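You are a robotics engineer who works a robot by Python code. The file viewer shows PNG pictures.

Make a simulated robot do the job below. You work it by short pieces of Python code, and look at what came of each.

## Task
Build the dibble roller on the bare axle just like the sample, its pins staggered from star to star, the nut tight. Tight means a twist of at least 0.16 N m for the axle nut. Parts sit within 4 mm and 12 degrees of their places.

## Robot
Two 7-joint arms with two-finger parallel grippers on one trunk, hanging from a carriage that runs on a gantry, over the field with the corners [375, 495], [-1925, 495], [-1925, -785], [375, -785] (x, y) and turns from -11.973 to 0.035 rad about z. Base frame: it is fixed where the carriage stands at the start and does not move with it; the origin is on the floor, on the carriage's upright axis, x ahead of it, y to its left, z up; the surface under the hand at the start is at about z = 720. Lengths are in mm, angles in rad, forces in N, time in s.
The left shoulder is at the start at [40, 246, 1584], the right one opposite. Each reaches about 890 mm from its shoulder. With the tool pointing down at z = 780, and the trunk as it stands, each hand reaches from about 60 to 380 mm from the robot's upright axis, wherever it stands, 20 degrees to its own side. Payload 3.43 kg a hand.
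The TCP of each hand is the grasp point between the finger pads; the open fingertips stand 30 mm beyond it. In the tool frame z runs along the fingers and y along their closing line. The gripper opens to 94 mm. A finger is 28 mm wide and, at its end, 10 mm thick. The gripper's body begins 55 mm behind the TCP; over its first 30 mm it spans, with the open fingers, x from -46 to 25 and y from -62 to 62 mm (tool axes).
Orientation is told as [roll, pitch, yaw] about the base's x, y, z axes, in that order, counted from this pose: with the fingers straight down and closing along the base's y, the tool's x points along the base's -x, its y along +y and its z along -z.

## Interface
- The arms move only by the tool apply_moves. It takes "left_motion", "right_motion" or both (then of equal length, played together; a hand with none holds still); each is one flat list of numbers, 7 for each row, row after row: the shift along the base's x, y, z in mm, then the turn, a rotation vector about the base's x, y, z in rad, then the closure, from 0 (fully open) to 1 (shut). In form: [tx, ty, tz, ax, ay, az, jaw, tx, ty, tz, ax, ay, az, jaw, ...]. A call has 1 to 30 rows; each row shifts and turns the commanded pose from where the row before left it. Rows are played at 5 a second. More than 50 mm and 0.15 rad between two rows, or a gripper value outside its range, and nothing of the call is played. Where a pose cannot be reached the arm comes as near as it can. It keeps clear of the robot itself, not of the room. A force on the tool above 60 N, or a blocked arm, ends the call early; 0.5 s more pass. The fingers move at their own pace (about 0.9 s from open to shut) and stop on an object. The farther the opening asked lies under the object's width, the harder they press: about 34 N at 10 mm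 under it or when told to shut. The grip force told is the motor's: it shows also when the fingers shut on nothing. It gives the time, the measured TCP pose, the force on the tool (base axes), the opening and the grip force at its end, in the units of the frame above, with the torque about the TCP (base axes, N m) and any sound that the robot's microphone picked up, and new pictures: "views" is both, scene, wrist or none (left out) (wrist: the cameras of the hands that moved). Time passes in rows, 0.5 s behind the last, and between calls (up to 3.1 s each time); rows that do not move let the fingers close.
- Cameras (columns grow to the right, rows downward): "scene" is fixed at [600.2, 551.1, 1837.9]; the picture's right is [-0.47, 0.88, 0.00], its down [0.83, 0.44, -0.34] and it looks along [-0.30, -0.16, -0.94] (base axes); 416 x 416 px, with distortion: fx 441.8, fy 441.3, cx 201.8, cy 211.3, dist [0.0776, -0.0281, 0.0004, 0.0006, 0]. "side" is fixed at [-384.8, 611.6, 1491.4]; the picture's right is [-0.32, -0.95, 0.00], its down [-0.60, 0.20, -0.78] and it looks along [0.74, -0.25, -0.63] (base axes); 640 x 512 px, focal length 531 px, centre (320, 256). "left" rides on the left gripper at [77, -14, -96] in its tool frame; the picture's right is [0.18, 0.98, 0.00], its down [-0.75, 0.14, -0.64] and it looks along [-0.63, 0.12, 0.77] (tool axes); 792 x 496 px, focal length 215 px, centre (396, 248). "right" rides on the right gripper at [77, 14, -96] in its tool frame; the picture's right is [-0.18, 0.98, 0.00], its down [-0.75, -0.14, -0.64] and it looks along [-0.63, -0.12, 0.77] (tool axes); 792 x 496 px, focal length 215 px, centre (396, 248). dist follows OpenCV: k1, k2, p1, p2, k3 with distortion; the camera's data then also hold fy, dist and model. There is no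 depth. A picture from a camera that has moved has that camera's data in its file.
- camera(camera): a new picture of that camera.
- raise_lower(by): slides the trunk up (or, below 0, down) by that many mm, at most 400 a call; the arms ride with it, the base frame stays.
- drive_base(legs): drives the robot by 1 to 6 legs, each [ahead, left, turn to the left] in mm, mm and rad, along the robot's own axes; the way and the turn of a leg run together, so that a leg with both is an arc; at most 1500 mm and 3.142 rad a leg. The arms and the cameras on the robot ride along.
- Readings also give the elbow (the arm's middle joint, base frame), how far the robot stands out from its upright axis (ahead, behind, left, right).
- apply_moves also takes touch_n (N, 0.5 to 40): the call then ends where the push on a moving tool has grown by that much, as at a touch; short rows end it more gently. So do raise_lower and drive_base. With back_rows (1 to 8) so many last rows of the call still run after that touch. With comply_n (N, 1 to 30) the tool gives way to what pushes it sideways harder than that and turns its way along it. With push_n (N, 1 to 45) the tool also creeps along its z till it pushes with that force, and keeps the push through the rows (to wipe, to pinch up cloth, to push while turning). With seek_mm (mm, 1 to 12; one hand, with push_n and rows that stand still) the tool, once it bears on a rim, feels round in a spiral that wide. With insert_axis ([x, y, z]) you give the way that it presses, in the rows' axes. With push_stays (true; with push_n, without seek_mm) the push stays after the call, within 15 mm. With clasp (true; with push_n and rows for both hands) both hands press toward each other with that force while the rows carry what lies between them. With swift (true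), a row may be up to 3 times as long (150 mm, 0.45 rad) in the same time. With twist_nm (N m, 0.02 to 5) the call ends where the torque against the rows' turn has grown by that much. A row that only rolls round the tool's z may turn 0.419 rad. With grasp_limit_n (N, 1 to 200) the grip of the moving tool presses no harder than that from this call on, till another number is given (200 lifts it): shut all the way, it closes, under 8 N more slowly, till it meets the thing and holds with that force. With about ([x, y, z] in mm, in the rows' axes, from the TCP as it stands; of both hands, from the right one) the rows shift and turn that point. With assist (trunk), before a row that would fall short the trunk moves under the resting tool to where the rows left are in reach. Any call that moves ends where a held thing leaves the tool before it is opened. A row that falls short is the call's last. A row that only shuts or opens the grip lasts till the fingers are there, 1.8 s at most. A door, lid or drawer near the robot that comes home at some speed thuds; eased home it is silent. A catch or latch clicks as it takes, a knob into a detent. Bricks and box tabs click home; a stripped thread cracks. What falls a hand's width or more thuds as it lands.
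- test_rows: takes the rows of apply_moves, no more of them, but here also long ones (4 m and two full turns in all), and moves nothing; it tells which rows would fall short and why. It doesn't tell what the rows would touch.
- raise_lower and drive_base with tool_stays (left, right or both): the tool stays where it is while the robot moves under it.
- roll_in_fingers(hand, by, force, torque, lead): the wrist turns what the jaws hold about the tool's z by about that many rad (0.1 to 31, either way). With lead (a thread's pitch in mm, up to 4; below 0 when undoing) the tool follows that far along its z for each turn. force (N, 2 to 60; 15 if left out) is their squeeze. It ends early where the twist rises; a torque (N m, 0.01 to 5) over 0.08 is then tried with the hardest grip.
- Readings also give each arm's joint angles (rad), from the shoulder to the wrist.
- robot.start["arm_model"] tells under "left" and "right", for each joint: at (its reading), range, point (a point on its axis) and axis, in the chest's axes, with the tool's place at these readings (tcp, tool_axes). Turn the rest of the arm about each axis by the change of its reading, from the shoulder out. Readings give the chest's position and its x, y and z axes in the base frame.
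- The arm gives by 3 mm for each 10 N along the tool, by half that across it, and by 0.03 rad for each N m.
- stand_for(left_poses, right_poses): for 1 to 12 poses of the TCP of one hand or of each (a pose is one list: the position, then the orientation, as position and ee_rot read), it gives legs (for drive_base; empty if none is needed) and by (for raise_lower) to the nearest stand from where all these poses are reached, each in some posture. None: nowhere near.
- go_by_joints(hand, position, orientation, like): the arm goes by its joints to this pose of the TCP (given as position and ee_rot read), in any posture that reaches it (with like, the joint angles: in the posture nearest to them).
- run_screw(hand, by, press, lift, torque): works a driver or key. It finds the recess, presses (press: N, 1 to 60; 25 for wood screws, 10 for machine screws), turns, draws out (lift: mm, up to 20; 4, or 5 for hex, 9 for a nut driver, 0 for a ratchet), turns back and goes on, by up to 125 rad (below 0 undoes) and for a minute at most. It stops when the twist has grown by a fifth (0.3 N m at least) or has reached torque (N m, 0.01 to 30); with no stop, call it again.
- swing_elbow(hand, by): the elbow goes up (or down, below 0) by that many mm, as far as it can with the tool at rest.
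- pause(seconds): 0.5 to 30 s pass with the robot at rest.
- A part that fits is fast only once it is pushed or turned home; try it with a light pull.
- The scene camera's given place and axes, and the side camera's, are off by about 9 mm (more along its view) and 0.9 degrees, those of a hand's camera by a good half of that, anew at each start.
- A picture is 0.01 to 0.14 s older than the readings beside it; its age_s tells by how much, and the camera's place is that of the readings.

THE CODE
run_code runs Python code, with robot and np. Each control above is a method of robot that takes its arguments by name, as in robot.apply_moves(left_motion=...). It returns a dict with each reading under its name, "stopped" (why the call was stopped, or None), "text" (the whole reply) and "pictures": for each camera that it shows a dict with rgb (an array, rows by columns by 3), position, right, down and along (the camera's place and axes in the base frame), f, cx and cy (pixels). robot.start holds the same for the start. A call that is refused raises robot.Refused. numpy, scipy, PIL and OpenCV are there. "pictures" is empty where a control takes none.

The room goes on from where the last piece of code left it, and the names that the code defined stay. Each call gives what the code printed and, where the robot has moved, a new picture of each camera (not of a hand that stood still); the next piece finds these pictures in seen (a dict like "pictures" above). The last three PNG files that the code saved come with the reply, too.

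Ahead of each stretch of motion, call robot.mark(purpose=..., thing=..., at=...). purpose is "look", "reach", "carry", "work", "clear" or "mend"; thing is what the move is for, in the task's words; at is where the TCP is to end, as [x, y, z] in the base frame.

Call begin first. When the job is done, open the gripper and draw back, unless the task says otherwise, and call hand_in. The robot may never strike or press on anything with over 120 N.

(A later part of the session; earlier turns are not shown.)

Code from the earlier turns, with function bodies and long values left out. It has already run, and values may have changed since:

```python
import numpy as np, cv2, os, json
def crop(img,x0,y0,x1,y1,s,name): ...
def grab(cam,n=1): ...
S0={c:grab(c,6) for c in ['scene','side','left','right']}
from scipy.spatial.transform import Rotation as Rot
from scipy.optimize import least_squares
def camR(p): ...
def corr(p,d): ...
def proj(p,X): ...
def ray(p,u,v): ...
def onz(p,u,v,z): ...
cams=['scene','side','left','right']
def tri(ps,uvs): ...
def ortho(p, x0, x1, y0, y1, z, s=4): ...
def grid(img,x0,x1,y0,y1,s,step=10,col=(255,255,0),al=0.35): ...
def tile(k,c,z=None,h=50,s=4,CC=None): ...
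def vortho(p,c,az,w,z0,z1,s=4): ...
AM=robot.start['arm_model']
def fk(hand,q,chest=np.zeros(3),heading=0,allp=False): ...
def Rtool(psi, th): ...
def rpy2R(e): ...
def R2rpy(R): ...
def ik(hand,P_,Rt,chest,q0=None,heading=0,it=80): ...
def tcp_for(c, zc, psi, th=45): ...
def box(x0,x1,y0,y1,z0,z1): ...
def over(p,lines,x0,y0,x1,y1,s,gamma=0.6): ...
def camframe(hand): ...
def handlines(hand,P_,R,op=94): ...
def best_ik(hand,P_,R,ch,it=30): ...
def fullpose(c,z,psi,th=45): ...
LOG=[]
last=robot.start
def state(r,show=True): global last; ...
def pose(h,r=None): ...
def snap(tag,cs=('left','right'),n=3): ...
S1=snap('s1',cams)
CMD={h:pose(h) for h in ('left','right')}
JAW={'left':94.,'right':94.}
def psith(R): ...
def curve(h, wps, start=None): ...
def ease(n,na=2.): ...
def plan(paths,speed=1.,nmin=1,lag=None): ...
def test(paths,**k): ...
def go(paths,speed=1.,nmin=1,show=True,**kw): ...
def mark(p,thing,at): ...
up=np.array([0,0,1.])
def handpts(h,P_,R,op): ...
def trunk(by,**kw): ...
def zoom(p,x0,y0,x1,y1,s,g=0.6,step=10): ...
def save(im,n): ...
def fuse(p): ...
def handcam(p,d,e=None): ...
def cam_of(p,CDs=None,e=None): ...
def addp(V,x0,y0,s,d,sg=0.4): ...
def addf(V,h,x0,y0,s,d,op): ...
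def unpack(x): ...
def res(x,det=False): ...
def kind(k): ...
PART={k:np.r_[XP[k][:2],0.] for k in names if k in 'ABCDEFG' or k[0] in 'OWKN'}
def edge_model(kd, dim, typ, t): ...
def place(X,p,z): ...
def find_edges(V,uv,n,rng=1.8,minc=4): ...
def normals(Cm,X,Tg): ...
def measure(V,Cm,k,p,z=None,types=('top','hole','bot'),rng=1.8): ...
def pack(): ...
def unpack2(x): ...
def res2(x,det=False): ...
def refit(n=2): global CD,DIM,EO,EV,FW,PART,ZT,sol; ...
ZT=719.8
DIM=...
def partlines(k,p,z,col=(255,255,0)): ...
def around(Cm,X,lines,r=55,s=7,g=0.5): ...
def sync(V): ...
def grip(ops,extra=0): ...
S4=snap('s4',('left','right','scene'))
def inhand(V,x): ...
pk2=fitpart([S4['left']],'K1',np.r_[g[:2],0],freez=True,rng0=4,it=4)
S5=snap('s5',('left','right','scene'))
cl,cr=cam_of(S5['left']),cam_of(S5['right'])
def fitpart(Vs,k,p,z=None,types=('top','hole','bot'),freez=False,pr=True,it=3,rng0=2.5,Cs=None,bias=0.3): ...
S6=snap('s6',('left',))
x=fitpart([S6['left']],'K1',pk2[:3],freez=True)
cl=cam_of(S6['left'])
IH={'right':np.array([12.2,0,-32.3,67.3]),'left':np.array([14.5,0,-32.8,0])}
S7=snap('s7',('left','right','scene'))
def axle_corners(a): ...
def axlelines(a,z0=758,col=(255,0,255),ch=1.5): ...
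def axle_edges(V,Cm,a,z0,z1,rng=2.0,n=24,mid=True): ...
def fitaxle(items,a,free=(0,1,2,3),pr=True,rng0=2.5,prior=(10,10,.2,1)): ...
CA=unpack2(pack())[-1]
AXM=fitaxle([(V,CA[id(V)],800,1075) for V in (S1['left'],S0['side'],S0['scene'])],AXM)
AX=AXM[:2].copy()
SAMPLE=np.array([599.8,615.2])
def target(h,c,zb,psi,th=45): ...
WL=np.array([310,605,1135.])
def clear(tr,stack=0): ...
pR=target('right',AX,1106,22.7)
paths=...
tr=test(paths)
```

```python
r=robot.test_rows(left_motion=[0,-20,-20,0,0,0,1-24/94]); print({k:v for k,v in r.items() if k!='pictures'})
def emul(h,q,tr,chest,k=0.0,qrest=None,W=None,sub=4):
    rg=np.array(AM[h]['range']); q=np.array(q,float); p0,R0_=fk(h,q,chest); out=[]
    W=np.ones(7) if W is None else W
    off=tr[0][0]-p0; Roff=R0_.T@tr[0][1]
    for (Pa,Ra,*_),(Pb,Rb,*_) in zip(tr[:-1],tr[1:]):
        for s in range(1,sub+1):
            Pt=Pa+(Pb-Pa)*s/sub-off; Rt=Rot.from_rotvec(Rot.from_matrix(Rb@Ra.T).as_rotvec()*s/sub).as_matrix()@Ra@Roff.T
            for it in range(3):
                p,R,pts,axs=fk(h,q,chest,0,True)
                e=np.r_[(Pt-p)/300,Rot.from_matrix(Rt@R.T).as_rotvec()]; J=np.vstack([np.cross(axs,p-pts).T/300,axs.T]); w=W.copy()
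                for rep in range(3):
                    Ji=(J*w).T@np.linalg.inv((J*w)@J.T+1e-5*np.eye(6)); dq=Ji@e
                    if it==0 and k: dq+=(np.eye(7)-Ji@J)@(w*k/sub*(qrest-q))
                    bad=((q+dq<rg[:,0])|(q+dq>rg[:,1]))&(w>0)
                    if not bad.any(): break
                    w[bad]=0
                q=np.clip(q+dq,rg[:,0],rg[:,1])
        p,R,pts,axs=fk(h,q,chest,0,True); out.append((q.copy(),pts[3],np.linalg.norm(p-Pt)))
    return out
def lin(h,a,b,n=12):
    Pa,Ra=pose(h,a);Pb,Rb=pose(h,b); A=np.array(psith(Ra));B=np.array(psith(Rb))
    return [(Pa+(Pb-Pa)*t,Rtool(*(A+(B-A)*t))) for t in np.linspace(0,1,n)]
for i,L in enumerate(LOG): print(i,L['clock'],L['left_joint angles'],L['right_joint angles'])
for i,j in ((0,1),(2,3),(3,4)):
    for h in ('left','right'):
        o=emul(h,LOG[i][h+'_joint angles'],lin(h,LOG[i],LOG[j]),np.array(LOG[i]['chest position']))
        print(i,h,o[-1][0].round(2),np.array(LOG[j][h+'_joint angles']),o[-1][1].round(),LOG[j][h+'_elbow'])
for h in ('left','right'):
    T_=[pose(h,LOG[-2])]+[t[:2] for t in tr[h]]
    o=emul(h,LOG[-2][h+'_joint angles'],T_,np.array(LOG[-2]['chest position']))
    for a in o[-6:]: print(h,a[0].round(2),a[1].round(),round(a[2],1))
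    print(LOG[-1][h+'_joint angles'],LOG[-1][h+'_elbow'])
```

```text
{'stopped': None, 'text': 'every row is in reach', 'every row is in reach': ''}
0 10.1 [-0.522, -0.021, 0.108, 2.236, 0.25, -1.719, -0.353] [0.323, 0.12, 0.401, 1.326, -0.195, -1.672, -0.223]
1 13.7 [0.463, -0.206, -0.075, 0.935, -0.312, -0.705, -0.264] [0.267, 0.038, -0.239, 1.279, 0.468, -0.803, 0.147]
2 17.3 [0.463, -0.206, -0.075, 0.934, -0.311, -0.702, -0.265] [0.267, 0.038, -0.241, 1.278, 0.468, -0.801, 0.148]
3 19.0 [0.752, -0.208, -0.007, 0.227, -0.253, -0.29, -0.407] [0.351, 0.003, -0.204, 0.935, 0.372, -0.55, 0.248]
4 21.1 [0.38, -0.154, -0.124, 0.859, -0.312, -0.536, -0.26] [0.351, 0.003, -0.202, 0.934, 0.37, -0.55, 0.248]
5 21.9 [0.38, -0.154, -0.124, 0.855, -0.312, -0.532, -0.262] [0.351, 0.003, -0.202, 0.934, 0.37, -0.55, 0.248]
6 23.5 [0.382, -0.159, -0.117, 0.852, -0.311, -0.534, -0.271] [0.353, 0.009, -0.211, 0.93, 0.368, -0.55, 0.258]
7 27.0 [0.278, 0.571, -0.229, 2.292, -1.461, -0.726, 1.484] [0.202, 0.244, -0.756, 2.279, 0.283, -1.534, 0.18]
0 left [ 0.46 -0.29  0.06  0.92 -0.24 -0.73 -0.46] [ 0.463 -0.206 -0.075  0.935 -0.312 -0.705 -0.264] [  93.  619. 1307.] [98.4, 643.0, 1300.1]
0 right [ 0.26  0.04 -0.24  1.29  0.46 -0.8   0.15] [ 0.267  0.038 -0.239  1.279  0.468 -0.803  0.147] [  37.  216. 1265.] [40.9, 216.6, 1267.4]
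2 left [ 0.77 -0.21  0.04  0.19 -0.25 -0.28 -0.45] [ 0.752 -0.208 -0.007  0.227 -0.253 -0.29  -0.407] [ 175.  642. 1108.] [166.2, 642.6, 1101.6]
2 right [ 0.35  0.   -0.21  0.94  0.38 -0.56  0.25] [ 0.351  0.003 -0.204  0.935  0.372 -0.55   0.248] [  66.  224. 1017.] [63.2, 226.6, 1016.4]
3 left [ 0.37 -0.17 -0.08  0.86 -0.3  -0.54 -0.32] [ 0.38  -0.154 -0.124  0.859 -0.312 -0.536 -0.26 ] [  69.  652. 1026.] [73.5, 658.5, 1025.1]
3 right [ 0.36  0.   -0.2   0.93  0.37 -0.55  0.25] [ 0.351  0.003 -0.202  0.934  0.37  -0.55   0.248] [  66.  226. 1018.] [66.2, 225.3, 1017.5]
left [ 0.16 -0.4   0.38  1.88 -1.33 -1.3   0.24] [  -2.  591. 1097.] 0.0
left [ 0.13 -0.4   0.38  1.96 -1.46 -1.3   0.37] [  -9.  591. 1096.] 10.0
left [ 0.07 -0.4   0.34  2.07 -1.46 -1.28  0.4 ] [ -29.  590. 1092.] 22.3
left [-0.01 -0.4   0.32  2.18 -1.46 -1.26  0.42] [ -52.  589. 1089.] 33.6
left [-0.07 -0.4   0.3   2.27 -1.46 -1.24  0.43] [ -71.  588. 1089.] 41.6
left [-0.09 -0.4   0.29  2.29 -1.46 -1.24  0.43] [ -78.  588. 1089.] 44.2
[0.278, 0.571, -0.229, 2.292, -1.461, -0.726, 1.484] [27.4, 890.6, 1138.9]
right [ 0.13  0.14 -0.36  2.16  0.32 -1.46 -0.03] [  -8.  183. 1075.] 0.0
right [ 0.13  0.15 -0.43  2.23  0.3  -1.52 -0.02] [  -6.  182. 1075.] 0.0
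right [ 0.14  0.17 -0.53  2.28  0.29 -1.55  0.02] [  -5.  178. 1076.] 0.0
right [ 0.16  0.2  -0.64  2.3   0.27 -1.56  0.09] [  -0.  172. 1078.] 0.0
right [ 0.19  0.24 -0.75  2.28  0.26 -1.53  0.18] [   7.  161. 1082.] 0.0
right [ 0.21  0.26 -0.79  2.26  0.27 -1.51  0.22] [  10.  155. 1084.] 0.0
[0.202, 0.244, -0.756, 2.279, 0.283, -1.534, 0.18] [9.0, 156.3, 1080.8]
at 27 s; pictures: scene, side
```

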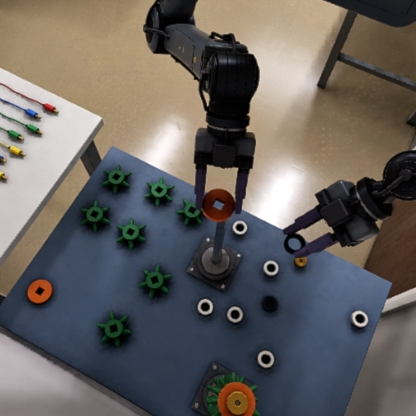

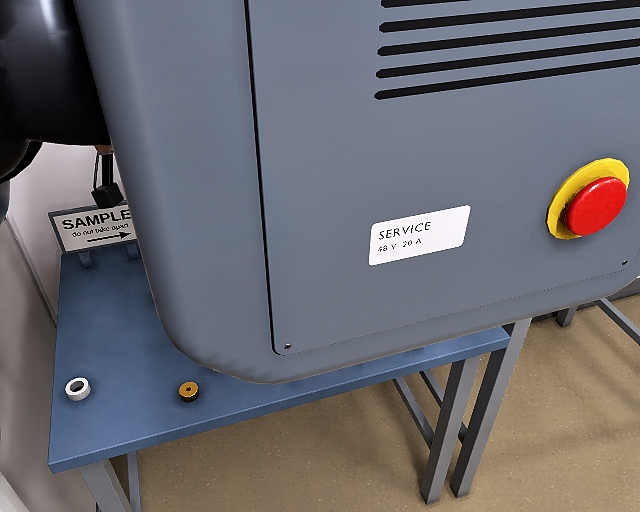

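```python
def margin(h,q):
    rg=np.array(AM[h]['range']); return np.min(np.minimum(q-rg[:,0],rg[:,1]-q))
ch=np.array(last['chest position'])
for h in ('left','right'):
    P_,R=pose(h); o=emul(h,last[h+'_joint angles'],[(P_-up*z,R) for z in np.linspace(0,190,11)],ch)
    for a in o: print(h,a[0].round(2),a[1].round(),round(margin(h,a[0]),2))
# self-motion of the left arm at the raised trunk
P_,R=pose('left'); o=emul('left',last['left_joint angles'],[(P_-up*z,R) for z in np.linspace(0,170,11)],ch); q=o[-1][0].copy()
for i in range(60):
    p,R_,pts,axs=fk('left',q,ch+up*170,0,True); J=np.vstack([np.cross(axs,p-pts).T/300,axs.T]); n=np.linalg.svd(J)[2][-1]
    de=sum(np.cross(axs[j],pts[3]-pts[j])*n[j] for j in range(3))
    if de[1]>0:n=-n
    if i%5==0: print(q.round(2),pts[3].round())
    q=q+0.03*n
```

```text
left [ 0.21  0.56 -0.22  2.27 -1.38 -0.75  1.37] [  11.  885. 1127.] 0.08
left [ 0.14  0.54 -0.2   2.24 -1.3  -0.77  1.25] [  -8.  880. 1119.] 0.17
left [ 0.08  0.52 -0.2   2.21 -1.21 -0.78  1.13] [ -25.  876. 1112.] 0.26
left [ 0.03  0.51 -0.2   2.17 -1.12 -0.78  1.01] [ -40.  871. 1108.] 0.34
left [-0.02  0.5  -0.2   2.14 -1.03 -0.77  0.9 ] [ -54.  867. 1104.] 0.38
left [-0.05  0.48 -0.21  2.1  -0.95 -0.76  0.8 ] [ -65.  864. 1102.] 0.41
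left [-0.08  0.47 -0.23  2.06 -0.87 -0.74  0.71] [ -74.  860. 1100.] 0.45
left [-0.11  0.47 -0.24  2.02 -0.8  -0.72  0.63] [ -81.  857. 1098.] 0.5
left [-0.12  0.46 -0.26  1.97 -0.74 -0.69  0.56] [ -87.  854. 1097.] 0.54
left [-0.13  0.45 -0.27  1.92 -0.68 -0.66  0.49] [ -91.  850. 1095.] 0.59
right [ 0.17  0.26 -0.76  2.26  0.29 -1.47  0.18] [  -0.  153. 1081.] 0.26
right [ 0.14  0.27 -0.77  2.23  0.29 -1.42  0.18] [ -10.  149. 1080.] 0.28
right [ 0.11  0.28 -0.77  2.2   0.29 -1.36  0.18] [ -20.  146. 1079.] 0.31
right [ 0.08  0.29 -0.77  2.17  0.29 -1.3   0.18] [ -29.  144. 1078.] 0.35
right [ 0.06  0.29 -0.77  2.13  0.28 -1.24  0.19] [ -37.  143. 1077.] 0.38
right [ 0.04  0.29 -0.77  2.1   0.27 -1.19  0.19] [ -45.  142. 1076.] 0.42
right [ 0.02  0.29 -0.77  2.06  0.27 -1.13  0.2 ] [ -51.  142. 1076.] 0.46
right [ 0.    0.3  -0.77  2.01  0.26 -1.08  0.21] [ -56.  142. 1075.] 0.5
right [-0.01  0.29 -0.77  1.97  0.25 -1.03  0.21] [ -59.  142. 1075.] 0.55
right [-0.02  0.29 -0.77  1.92  0.25 -0.97  0.22] [ -62.  143. 1075.] 0.59
[-0.12  0.46 -0.26  1.97 -0.74 -0.69  0.56] [ -87.  854. 1267.]
[-0.15  0.37 -0.18  1.97 -0.8  -0.73  0.5 ] [ -96.  830. 1257.]
[-0.17  0.28 -0.1   1.96 -0.85 -0.76  0.43] [-104.  803. 1249.]
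[-0.18  0.19 -0.03  1.96 -0.91 -0.8   0.37] [-110.  776. 1243.]
[-0.19  0.1   0.05  1.95 -0.96 -0.83  0.3 ] [-113.  747. 1239.]
[-0.19  0.01  0.12  1.95 -1.01 -0.88  0.24] [-114.  718. 1237.]
[-0.19 -0.08  0.19  1.94 -1.06 -0.92  0.17] [-113.  689. 1238.]
[-0.18 -0.17  0.26  1.94 -1.1  -0.96  0.1 ] [-110.  661. 1241.]
[-0.17 -0.26  0.34  1.93 -1.14 -1.01  0.02] [-104.  633. 1246.]
[-0.14 -0.35  0.41  1.93 -1.17 -1.05 -0.05] [ -97.  607. 1252.]
[-0.12 -0.43  0.49  1.92 -1.2  -1.1  -0.13] [ -89.  583. 1261.]
[-0.09 -0.51  0.57  1.92 -1.22 -1.14 -0.21] [ -79.  561. 1271.]
at 27 s; pictures: none, as the robot has not moved
```

```python
mark('mend','left elbow away from the door',pose('left')[0])
r=trunk(170,tool_stays='both')
print([l for l in r['text'].split('\n') if not any(l.startswith(s) for s in ('clock','left_','right_','chest'))])
S9=snap('s9',('left','right','scene'))
```

```text
t=30.0 stopped=None
  left [318.5, 600.5, 1128.7] [0.013, -0.783, -0.733] F [0.1, -0.1, 0.2] T [0.02, -0.01, -0.01] open 33.3 30.0 q [-0.122, 0.454, -0.25, 1.976, -0.752, -0.698, 0.564] el [-86.5, 856.9, 1263.7]
  right [325.9, 440.4, 1147.0] [-0.005, -0.784, 0.388] F [-0.3, 0.4, -0.3] T [0.0, -0.03, -0.01] open 56.3 34.1 q [-0.012, 0.29, -0.763, 1.974, 0.257, -1.033, 0.202] el [-61.7, 142.4, 1241.5]
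  chest [-119.0, 466.3, 1572.4]
['the left forearm leant on something, up to 9 N', 'trunk travel left (down, up): [-728.0, 53.0]', 'robot x, y, heading: [-116.5, 464.6, 0.004]', 'stands out: [487.0, 94.0, 463.0, 396.0]', 'stops so far: 1']
at 30 s; pictures: scene, side
```

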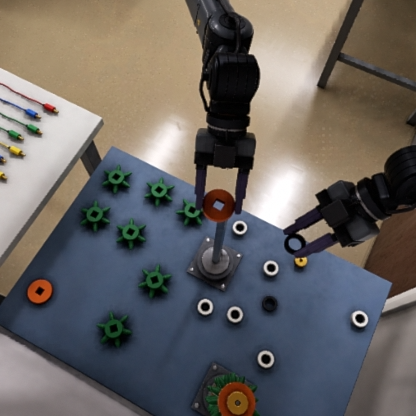

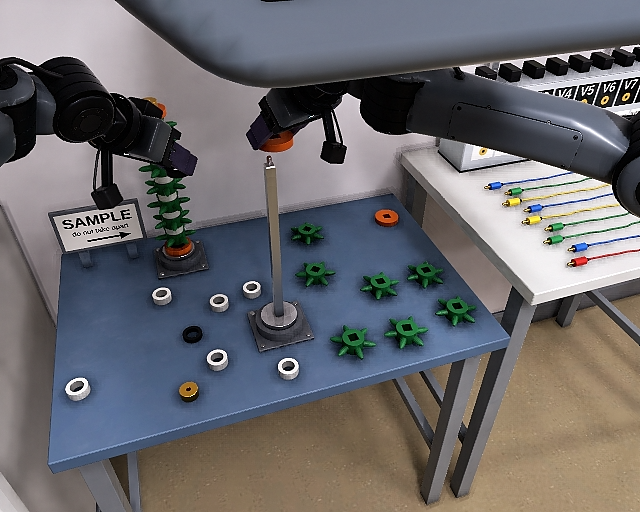

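```python
mark('mend','left elbow away from the door',pose('left')[0])
r=state(robot.swing_elbow(hand='left',by=-24))
print([l for l in r['text'].split('\n') if not any(l.startswith(s) for s in ('clock','left_','right_','chest'))])
S9=snap('s9',cams)
cl,cr=cam_of(S9['left']),cam_of(S9['right'])
def held(h,C):
    psi,th=psith(C['Re']); Rz=C['Re']@Rtool(0,45).T; p=C['Pe']+Rz@IH[h][:3]
    return np.r_[p[:2],np.radians(IH[h][3]+psi)],p[2]
p,z=held('right',cr); q,zq=held('left',cl)
L=axlelines(AXM)+partlines('O2',p,z)+partlines('K1',q,zq)
save(np.vstack([np.hstack([around(cr,np.r_[AX,1100],L,r=75,s=5),around(cl,np.r_[AX,1100],L,r=37,s=10)[:740].repeat(1,0)[np.clip(np.arange(750),0,739)]]),
   np.hstack([around(cam_of(S9['side']),np.r_[AX,1100],L,r=37,s=10),around(cam_of(S9['scene']),np.r_[AX,1100],L,r=37,s=10),np.zeros((740,10,3),np.uint8)])]),'a.png')
save(np.hstack([around(cr,np.r_[q[:2],zq],L,r=37,s=10),around(cl,np.r_[q[:2],zq],L,r=37,s=10),around(cam_of(S9['scene']),np.r_[q[:2],zq],L,r=20,s=18.5)]),'b.png')
```

```text
t=30.9 stopped=None
  left [318.5, 600.3, 1128.9] [0.011, -0.785, -0.732] F [0.5, 0.0, -0.4] T [0.04, 0.0, -0.02] open 33.3 30.2 q [-0.176, 0.243, -0.066, 1.958, -0.88, -0.773, 0.405] el [-104.5, 792.1, 1245.9]
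  right [326.0, 440.0, 1147.3] [-0.005, -0.784, 0.388] F [0.7, 0.0, -0.2] T [-0.01, -0.02, 0.02] open 56.3 34.4 q [-0.012, 0.29, -0.763, 1.969, 0.255, -1.028, 0.204] el [-59.5, 144.0, 1240.3]
  chest [-119.3, 466.6, 1575.2]
['trunk travel left (down, up): [-728.0, 53.0]', 'robot x, y, heading: [-116.5, 464.6, 0.004]', 'stands out: [487.0, 94.0, 388.0, 397.0]', 'stops so far: 1']
at 31 s; pictures: scene, side, a.png
```

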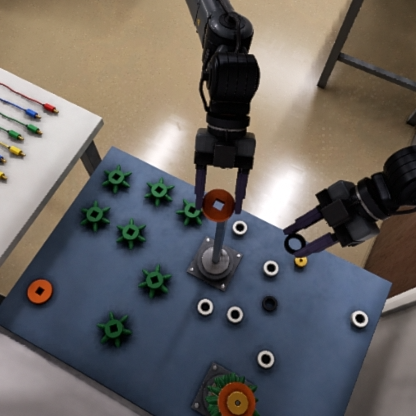

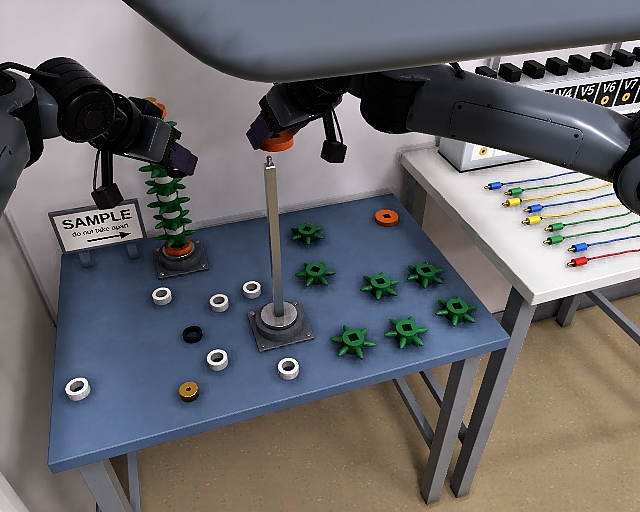

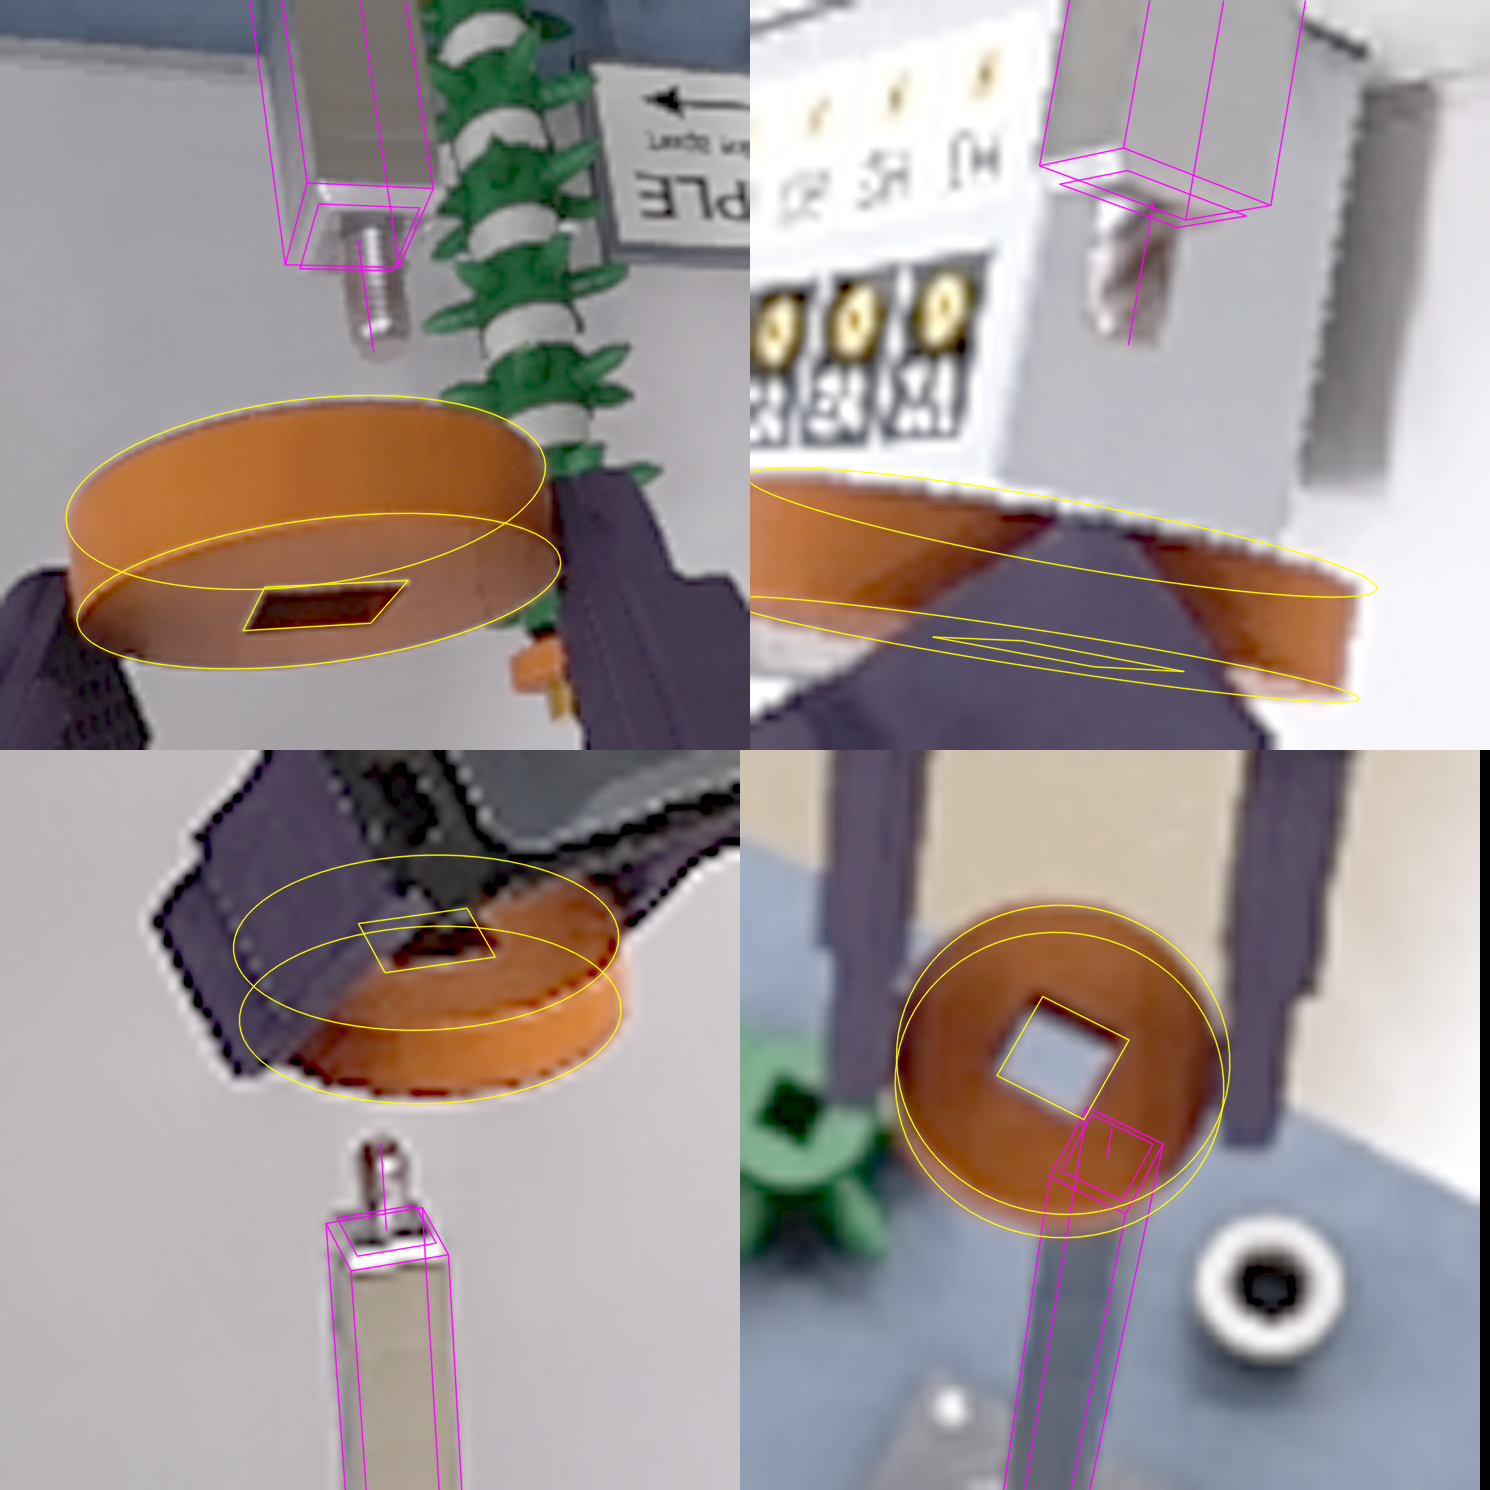

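```python
AXM[3]=7.9; AXM[2]=0.0; AXM[4]=1082.5
def raybox(o,X,lo,hi):
    d=X-o; d=np.where(abs(d)<1e-9,1e-9,d); t0=(lo-o)/d; t1=(hi-o)/d
    a=np.minimum(t0,t1).max(1); b=np.maximum(t0,t1).min(1); return (a<b)&(b>0)&(a<1.0)
def hidden(Cm,X,hands,pad=1.5):
    hid=np.zeros(len(X),bool)
    for h,(P_,R,op) in hands.items():
        o=R.T@(Cm['position']-P_); Y=(X-P_)@R; B=[]
        for sg in(1,-1):
            for (y0,y1,z1) in ((op/2+0.8,op/2+11.5,30),(op/2+0.8,op/2+17,7)):
                ys=sorted([sg*y0,sg*(y1+pad)]); B.append(([-14-pad,ys[0],-58],[14+pad,ys[1],z1+pad]))
        B.append(([-27,-52,-112],[27,52,-54])); B.append(([-47,-17,-102],[-20,17,-58]))
        if Cm['cam']!=h: B.append(([-45,-48,-240],[45,48,-110])); B.append(([55,-35,-125],[100,35,-80]))
        for lo,hi in B: hid|=raybox(o,Y,np.array(lo,float),np.array(hi,float))
    return hid
def pinhid(Cm,X,p,z):
    hid=np.zeros(len(X),bool); o=Cm['position']; d=X-o; L=np.linalg.norm(d,axis=1); d=d/L[:,None]
    for a in p[2]+np.arange(6)*np.pi/3:
        for rr,w in((23,7),(28,7),(33,6.5),(38,5.5),(42,4)):
            c=np.array([p[0]+rr*np.cos(a),p[1]+rr*np.sin(a),z+13])-o; t=d@c
            hid|=(np.linalg.norm(c-t[:,None]*d,axis=1)<w)&(t<L+3)
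    return hid
def pedges(Cm,kd,p,z,typ,t):
    if typ=='sil':
        h,ro,ri=DIM[kd]; d=Cm['position'][:2]-p[:2]; a=np.arctan2(d[1],d[0])+np.sign(t)*np.arccos(ro/np.linalg.norm(d))
        return np.c_[p[0]+ro*np.cos(a),p[1]+ro*np.sin(a),z+abs(t)*h],np.tile(up,(len(t),1))
    X,Tg=edge_model(kd,DIM[kd],typ,t); return place(X,p,z),place(Tg,[0,0,p[2]],0)
def measure2(V,Cm,kd,p,z,hands,rng):
    out=[]; sc=Cm['f']/np.linalg.norm(Cm['position']-np.r_[p[:2],z]); d=Cm['position']-np.r_[p[:2],z+DIM[kd][0]]; el=np.degrees(np.arctan2(d[2],np.hypot(d[0],d[1])))
    for typ in ('top','hole','bot','sil'):
        if typ=='hole' and (kd=='N' or el<10): continue
        if typ=='sil':
            if el>50: continue
            n=max(3,int(sc*DIM[kd][0]*0.7)); t=np.linspace(.15,.85,n); t=np.r_[t,-t]
        else:
            n=int(np.clip(sc*(DIM[kd][2] if typ=='hole' else DIM[kd][1])*6.28/2/4,3,16))*4; t=(np.arange(n)+.5)*2*np.pi/n
            cs=np.cos(t+p[2]-np.arctan2(d[1],d[0]))
            if typ=='bot': t=t[cs>0.35]
            if typ=='top' and el<10: t=t[cs<-0.5] if el>0 else t[cs>0.5]
            if typ=='top' and el>60: t=t[cs<0.0]
        if len(t)==0: continue
        X,Tg=pedges(Cm,kd,p,z,typ,t); uv,nn=normals(Cm,X,Tg); m,ok,b=find_edges(V,uv,nn,rng,minc=2.5)
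        ok&=~hidden(Cm,X,hands)
        if kd=='S' and typ in('bot','sil'): ok&=~pinhid(Cm,X,p,z)
        if ok.sum()>=2: out.append((typ,t[ok],m[ok],nn[ok]))
    return out
def handstate(S):
    H={}
    for h in('left','right'):
        if h in S: C=cam_of(S[h]); H[h]=(C['Pe'],C['Re'],S[h]['op']+1.5)
        else: H[h]=(*pose(h),last[h+'_opening']+1.5)
    return H
def relfit(S,h,kd,use=('left','right','side','scene'),ztop=1078,zlow=1010,img='a.png',own_w=1.):
    Cs={c:cam_of(S[c]) for c in use if c in S}; hands=handstate(S); p,z=held(h,Cs[h]); p0,z0=p.copy(),z; n=len(Cs)
    sp=[1.2 if c in('left','right') else 0.8 for c in Cs]
    x=np.r_[p,z,np.zeros(2*n)]
    for it in range(4):
        M=[];A=[]
        for i,(c,Cm) in enumerate(Cs.items()):
            Cq=dict(Cm); Cq['cx']=Cm['cx']+x[4+2*i]; Cq['cy']=Cm['cy']+x[5+2*i]; rng=(3.0,2.0,1.5,1.3)[it]
            M+=[(i,Cm,m) for m in measure2(S[c],Cq,kd,x[:3],x[3],hands,rng)]
            K=axle_corners(AXM)
            for _,j,zs,mm,nn in axle_edges(S[c],Cq,AXM,zlow if c!='scene' else zlow-140,ztop,rng,n=20):
                X=np.c_[np.tile(K[j],(len(zs),1)),zs]; ok=~hidden(Cq,X,hands)
                o=Cm['position']; tt=(x[3]+5-o[2])/(X[:,2]-o[2]); Y=o+(X-o)*tt[:,None]
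                ok&=~((tt<1)&(tt>0)&(np.linalg.norm(Y[:,:2]-x[:2],axis=1)<(46 if kd=='S' else DIM[kd][1]+3)))
                if ok.sum()>2: A.append((i,proj(Cm,X[ok])-mm[ok],nn[ok],j))
        def f(y,raw=False):
            sh=y[4:].reshape(-1,2); r=[];lab=[]
            for i,Cm,(typ,t,m,nn) in M:
                e=((proj(Cm,pedges(Cm,kd,y[:3],y[3],typ,t)[0])+sh[i]-m)*nn).sum(1)
                if raw: r.append(e); lab.append((Cm['cam'],typ)); continue
                if typ=='sil':
                    sg=np.sign(t); b=(e*sg).mean() if abs(sg.mean())<0.8 else 0; e=e-0.7*b*sg
                else: e=e-0.6*e.mean()
                r.append(e/0.3*(own_w if Cm['cam']==h else 1))
            for i,d,nn,j in A:
                e=((d+sh[i])*nn).sum(1); r.append(e if raw else e/0.4); lab.append((list(Cs)[i],'ax%d'%j))
            if raw: return r,lab
            return np.r_[np.concatenate(r),(y[:2]-p0[:2])/3,(y[2]-p0[2])/(0.05 if kd in 'SO' else 1e-4),(y[3]-z0)/0.7,(sh/np.array(sp)[:,None]).ravel()]
        so=least_squares(f,x,loss='soft_l1',x_scale='jac'); x=so.x
    sd=np.sqrt(np.diag(np.linalg.inv(so.jac.T@so.jac)))
    r,lab=f(x,True); print(' '.join('%s.%s:%d/%.2f/%.2f'%(l[0][:2],l[1],len(e),e.mean(),e.std()) for l,e in zip(lab,r)))
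    print('part-axle',(x[:2]-AXM[:2]).round(2),'sd',sd[:2].round(2),'yaw %.1f'%np.degrees(x[2]),'bottom %.1f'%x[3],'| by readings',(p0[:2]-AXM[:2]).round(2),'%.1f'%z0,'shifts',x[4:].round(1))
    if img:
        T_=[]
        for i,(c,Cm) in enumerate(Cs.items()):
            Cq=dict(Cm); Cq['cx']=Cm['cx']+x[4+2*i]; Cq['cy']=Cm['cy']+x[5+2*i]
            sc=Cm['f']/np.linalg.norm(Cm['position']-np.r_[x[:2],x[3]]); rr=int(np.clip(sc*48,20,100))
            T_.append(cv2.resize(around(Cq,np.r_[x[:2],x[3]-3],axlelines(AXM,ch=2)+partlines('A' if kd=='S' else kd,x[:3],x[3]),r=rr,s=400//rr/2+1,g=0.6),(400,400),interpolation=cv2.INTER_AREA))
        save(np.hstack(T_),img)
    return x[:4]
x=relfit(S9,'right','O')
x2=relfit(S9,'right','O',use=('left','right'),img=None)
x2=relfit(S9,'right','O',use=('side','right','scene'),img=None)
for c in ('left','right'): fitaxle([(S9[c],cam_of(S9[c]),950,1078)],AXM)
```

```text
le.top:4/0.03/0.17 le.bot:21/-0.01/0.18 le.sil:14/-0.05/0.37 ri.top:55/0.22/0.48 ri.hole:40/0.11/0.15 ri.bot:24/0.17/0.27 ri.sil:24/-0.22/0.50 si.top:23/-0.03/0.32 si.hole:4/0.00/0.25 si.bot:19/-0.16/0.19 si.sil:4/0.38/0.10 sc.top:23/0.16/0.24 sc.hole:9/0.20/0.40 sc.bot:18/0.27/0.34 le.ax2:18/0.19/0.29 le.ax0:19/-0.04/0.27 le.ax1:20/0.03/0.25 ri.ax3:19/-0.12/0.14 ri.ax1:20/0.04/0.20 ri.ax2:20/0.11/0.17 si.ax2:20/-0.03/0.15 si.ax0:20/-0.09/0.21 sc.ax1:14/0.16/0.21 sc.ax3:17/-0.13/0.12 sc.ax0:5/-0.15/0.26
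part-axle [  3.67 -11.06] sd [0.1  0.05] yaw 89.3 bottom 1116.9 | by readings [ 3.78 -9.87] 1115.8 shifts [-0.5 -0.6  1.8 -1.  -0.2  0.1 -0.1  0.1]
le.top:4/0.04/0.17 le.bot:21/-0.01/0.18 le.sil:14/-0.01/0.37 ri.top:55/0.22/0.48 ri.hole:40/0.11/0.15 ri.bot:24/0.18/0.28 ri.sil:24/-0.21/0.51 le.ax2:18/0.17/0.28 le.ax0:19/-0.05/0.26 le.ax1:20/0.01/0.25 ri.ax3:19/-0.12/0.14 ri.ax1:20/0.03/0.21 ri.ax2:20/0.10/0.16
part-axle [  3.62 -11.08] sd [0.11 0.05] yaw 89.3 bottom 1116.9 | by readings [ 3.78 -9.87] 1115.8 shifts [-0.5 -0.7  1.8 -1.1]
si.top:23/-0.12/0.32 si.hole:4/-0.07/0.25 si.bot:19/-0.23/0.20 si.sil:5/0.41/0.41 ri.top:54/0.12/0.42 ri.hole:40/0.08/0.16 ri.bot:25/-0.08/0.37 ri.sil:26/-0.31/0.42 sc.top:23/0.16/0.24 sc.hole:9/0.21/0.41 sc.bot:18/0.28/0.32 si.ax2:20/0.01/0.15 si.ax0:20/-0.05/0.21 ri.ax3:20/-0.06/0.34 ri.ax1:20/0.04/0.19 ri.ax2:20/0.10/0.17 sc.ax1:14/0.18/0.22 sc.ax3:16/-0.11/0.14 sc.ax0:4/-0.17/0.25
part-axle [  4.37 -10.91] sd [0.25 0.07] yaw 89.4 bottom 1116.6 | by readings [ 3.78 -9.87] 1115.8 shifts [-0.1  0.1  1.8 -0.9 -0.  -0.3]
axle [332.99 453.63] yaw -0.0 hw 7.83 [('left', 2, 23, 0.0, 0.34), ('left', 0, 24, -0.01, 0.2), ('left', 1, 24, -0.0, 0.16)]
axle [332.93 455.26] yaw 0.2 hw 7.91 [('right', 3, 18, 0.04, 0.26), ('right', 1, 15, 0.07, 0.39), ('right', 2, 14, -0.01, 0.11)]
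at 31 s; pictures: a.png
```

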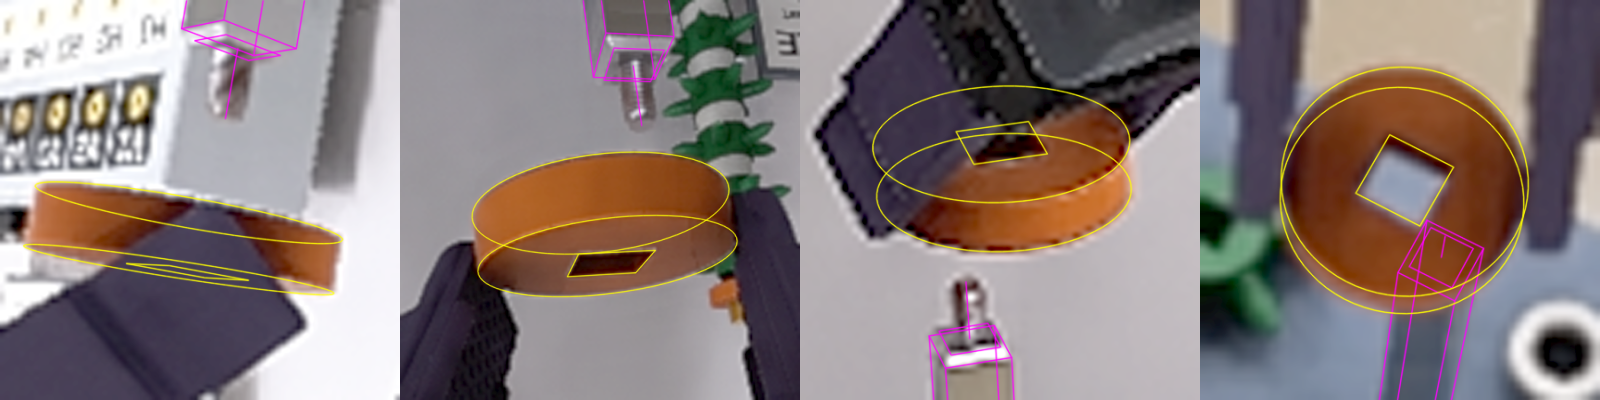

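```python
sync(S9)
psi,th=psith(CMD['right'][1]); psi+=0.6
P1=CMD['right'][0]+np.r_[-(x[:2]-AXM[:2]),0]
paths={'right':[(P1+up*(1108-x[3]),psi,45,46),(P1+up*(1089-x[3]),psi,45,46)]}
m,e,tr=plan(paths,speed=0.2); print([ (t[0]-P1).round(1) for t in tr['right']])
paths={'right':[(P1+up*(1110-x[3]),psi,45,46),(P1+up*(1103-x[3]),psi,45,46),(P1+up*(1089-x[3]),psi,45,46)]}
mark('carry','orange end disc',target('right',AX,757,psi))
r=go(paths,speed=0.2,touch_n=5)
S10=snap('s10',cams)
x=relfit(S10,'right','O',ztop=1070,zlow=1000)
```

```text
[array([ 3.2, -9.6, -1.2]), array([ 1.9, -5.9, -5.6]), array([  0.8,  -2.4, -12.5]), array([  0.2,  -0.5, -20. ]), array([  0. ,  -0. , -25.9]), array([  0. ,   0. , -27.9])]
t=32.8 stopped=None
  left [318.7, 600.7, 1129.2] [0.011, -0.784, -0.732] F [0.6, -0.2, 0.2] T [-0.02, -0.03, -0.01] open 33.3 30.2 q [-0.175, 0.244, -0.068, 1.96, -0.88, -0.773, 0.408] el [-108.4, 793.8, 1244.8]
  right [321.9, 449.9, 1120.6] [0.007, -0.782, 0.392] F [-0.4, 0.2, 0.3] T [-0.02, 0.02, 0.03] open 56.3 34.4 q [-0.019, 0.272, -0.784, 1.894, 0.258, -0.955, 0.211] el [-63.1, 150.7, 1243.2]
  chest [-119.3, 466.8, 1575.2]
   right reading-cmd [-0.3 -0.9  0.3] [0.003 0.005 0.   ]
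  TEXT: ["right joints allow a turn about the tool's z of: [1.222, -5.585]", 'stops so far: 1']
le.top:16/-0.08/0.55 le.bot:18/-0.02/0.33 le.sil:14/-0.08/0.43 ri.top:55/0.18/0.35 ri.hole:40/0.06/0.20 ri.bot:25/0.05/0.42 ri.sil:23/-0.11/0.46 si.top:19/0.04/0.38 si.bot:19/-0.30/0.24 si.sil:5/0.08/0.21 sc.top:24/0.06/0.31 sc.hole:9/0.10/0.22 sc.bot:17/0.59/0.35 le.ax2:19/0.06/0.27 le.ax0:20/-0.02/0.25 le.ax1:20/-0.07/0.28 ri.ax3:18/-0.18/0.12 ri.ax1:20/0.04/0.19 ri.ax2:20/0.09/0.13 si.ax2:20/0.07/0.16 si.ax0:20/-0.01/0.17 sc.ax1:12/0.04/0.15 sc.ax3:15/-0.10/0.14
part-axle [0.14 0.19] sd [0.09 0.05] yaw 89.6 bottom 1090.1 | by readings [-0.14  1.21] 1088.7 shifts [-0.5 -1.5  1.4 -1.8 -0.1  0.5 -0.1  0.2]
at 33 s; pictures: scene, right, side, a.png
```

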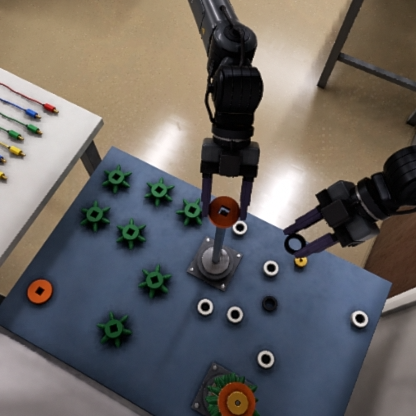

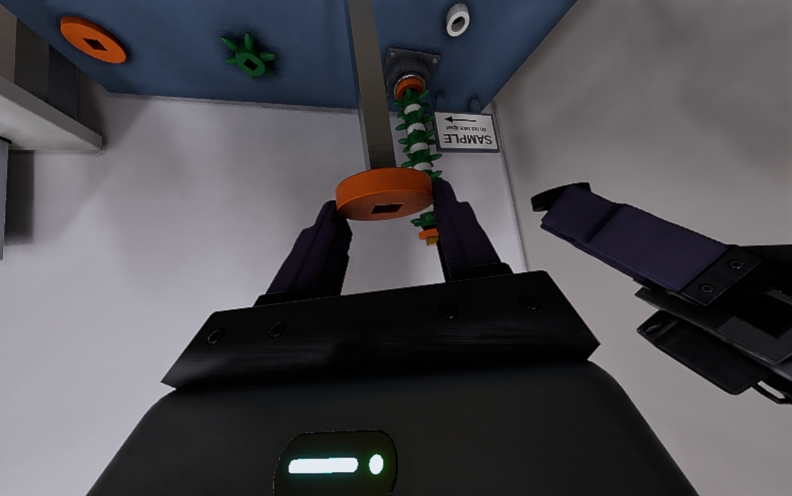

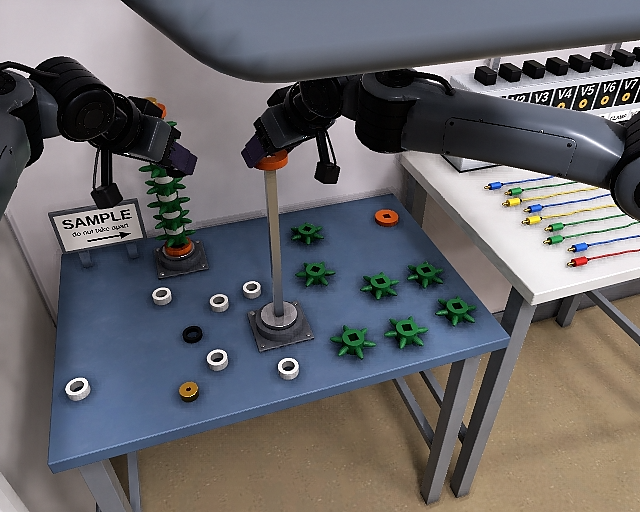

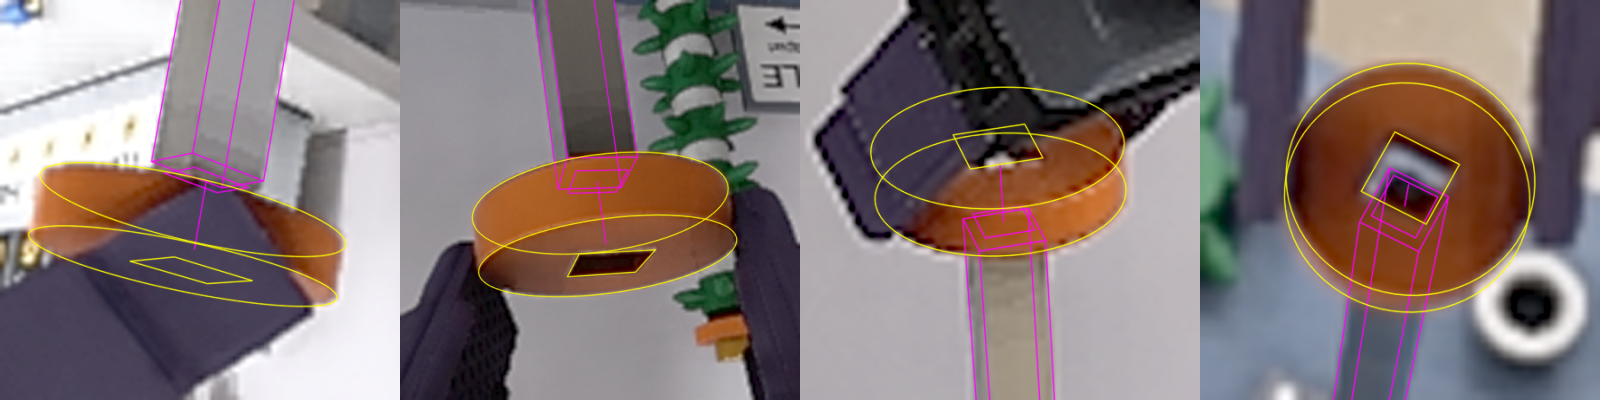

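```python
def slide(h,dz,step,na=1.5,**kw):
    n=int(np.ceil(abs(dz)/step+(na-0.5 if na else 0))); u=np.diff(np.r_[0,ease(n,na)]) if na else np.full(n,1/n)
    rows=[[0,0,float(dz*a),0,0,0,float(np.clip(1-JAW[h]/94,0,1))] for a in u]
    r=state(robot.apply_moves(**{h+'_motion':[v for row in rows for v in row]},**kw))
    CMD[h]=pose(h) if r['stopped'] else (CMD[h][0]+up*dz,CMD[h][1]); txt(r); return r
def txt(r):
    e=[l for l in r['text'].split('\n') if not any(l.startswith(s) for s in ('clock','left_','right_','trunk travel','robot x','stands out','chest','left joints allow','right joints allow','stops so far'))]
    if e: print('  TEXT:',e)
r=slide('right',-125,10,na=0,touch_n=6)
S11=snap('s11',cams)
p,z=held('right',cam_of(S11['right'])); L=axlelines(AXM,ch=2)+partlines('O2',p,z)
save(np.hstack([around(cam_of(S11['left']),np.r_[AX,1030],L,r=90,s=4),around(cam_of(S11['right']),np.r_[AX,z],L,r=90,s=4)]),'a.png')
```

```text
t=38.1 stopped=None
  left [318.7, 600.6, 1129.2] [0.011, -0.784, -0.732] F [0.1, 0.2, 0.2] T [0.0, -0.05, -0.03] open 33.3 30.5 q [-0.175, 0.244, -0.068, 1.96, -0.88, -0.773, 0.408] el [-108.4, 793.8, 1244.8]
  right [321.3, 450.6, 995.4] [0.008, -0.783, 0.389] F [0.0, 0.2, -0.8] T [-0.04, 0.0, -0.02] open 56.3 34.4 q [-0.016, 0.206, -0.791, 1.503, 0.222, -0.613, 0.264] el [-60.8, 173.3, 1238.3]
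  chest [-119.3, 466.8, 1575.2]
at 38 s; pictures: scene, right, side, a.png
```

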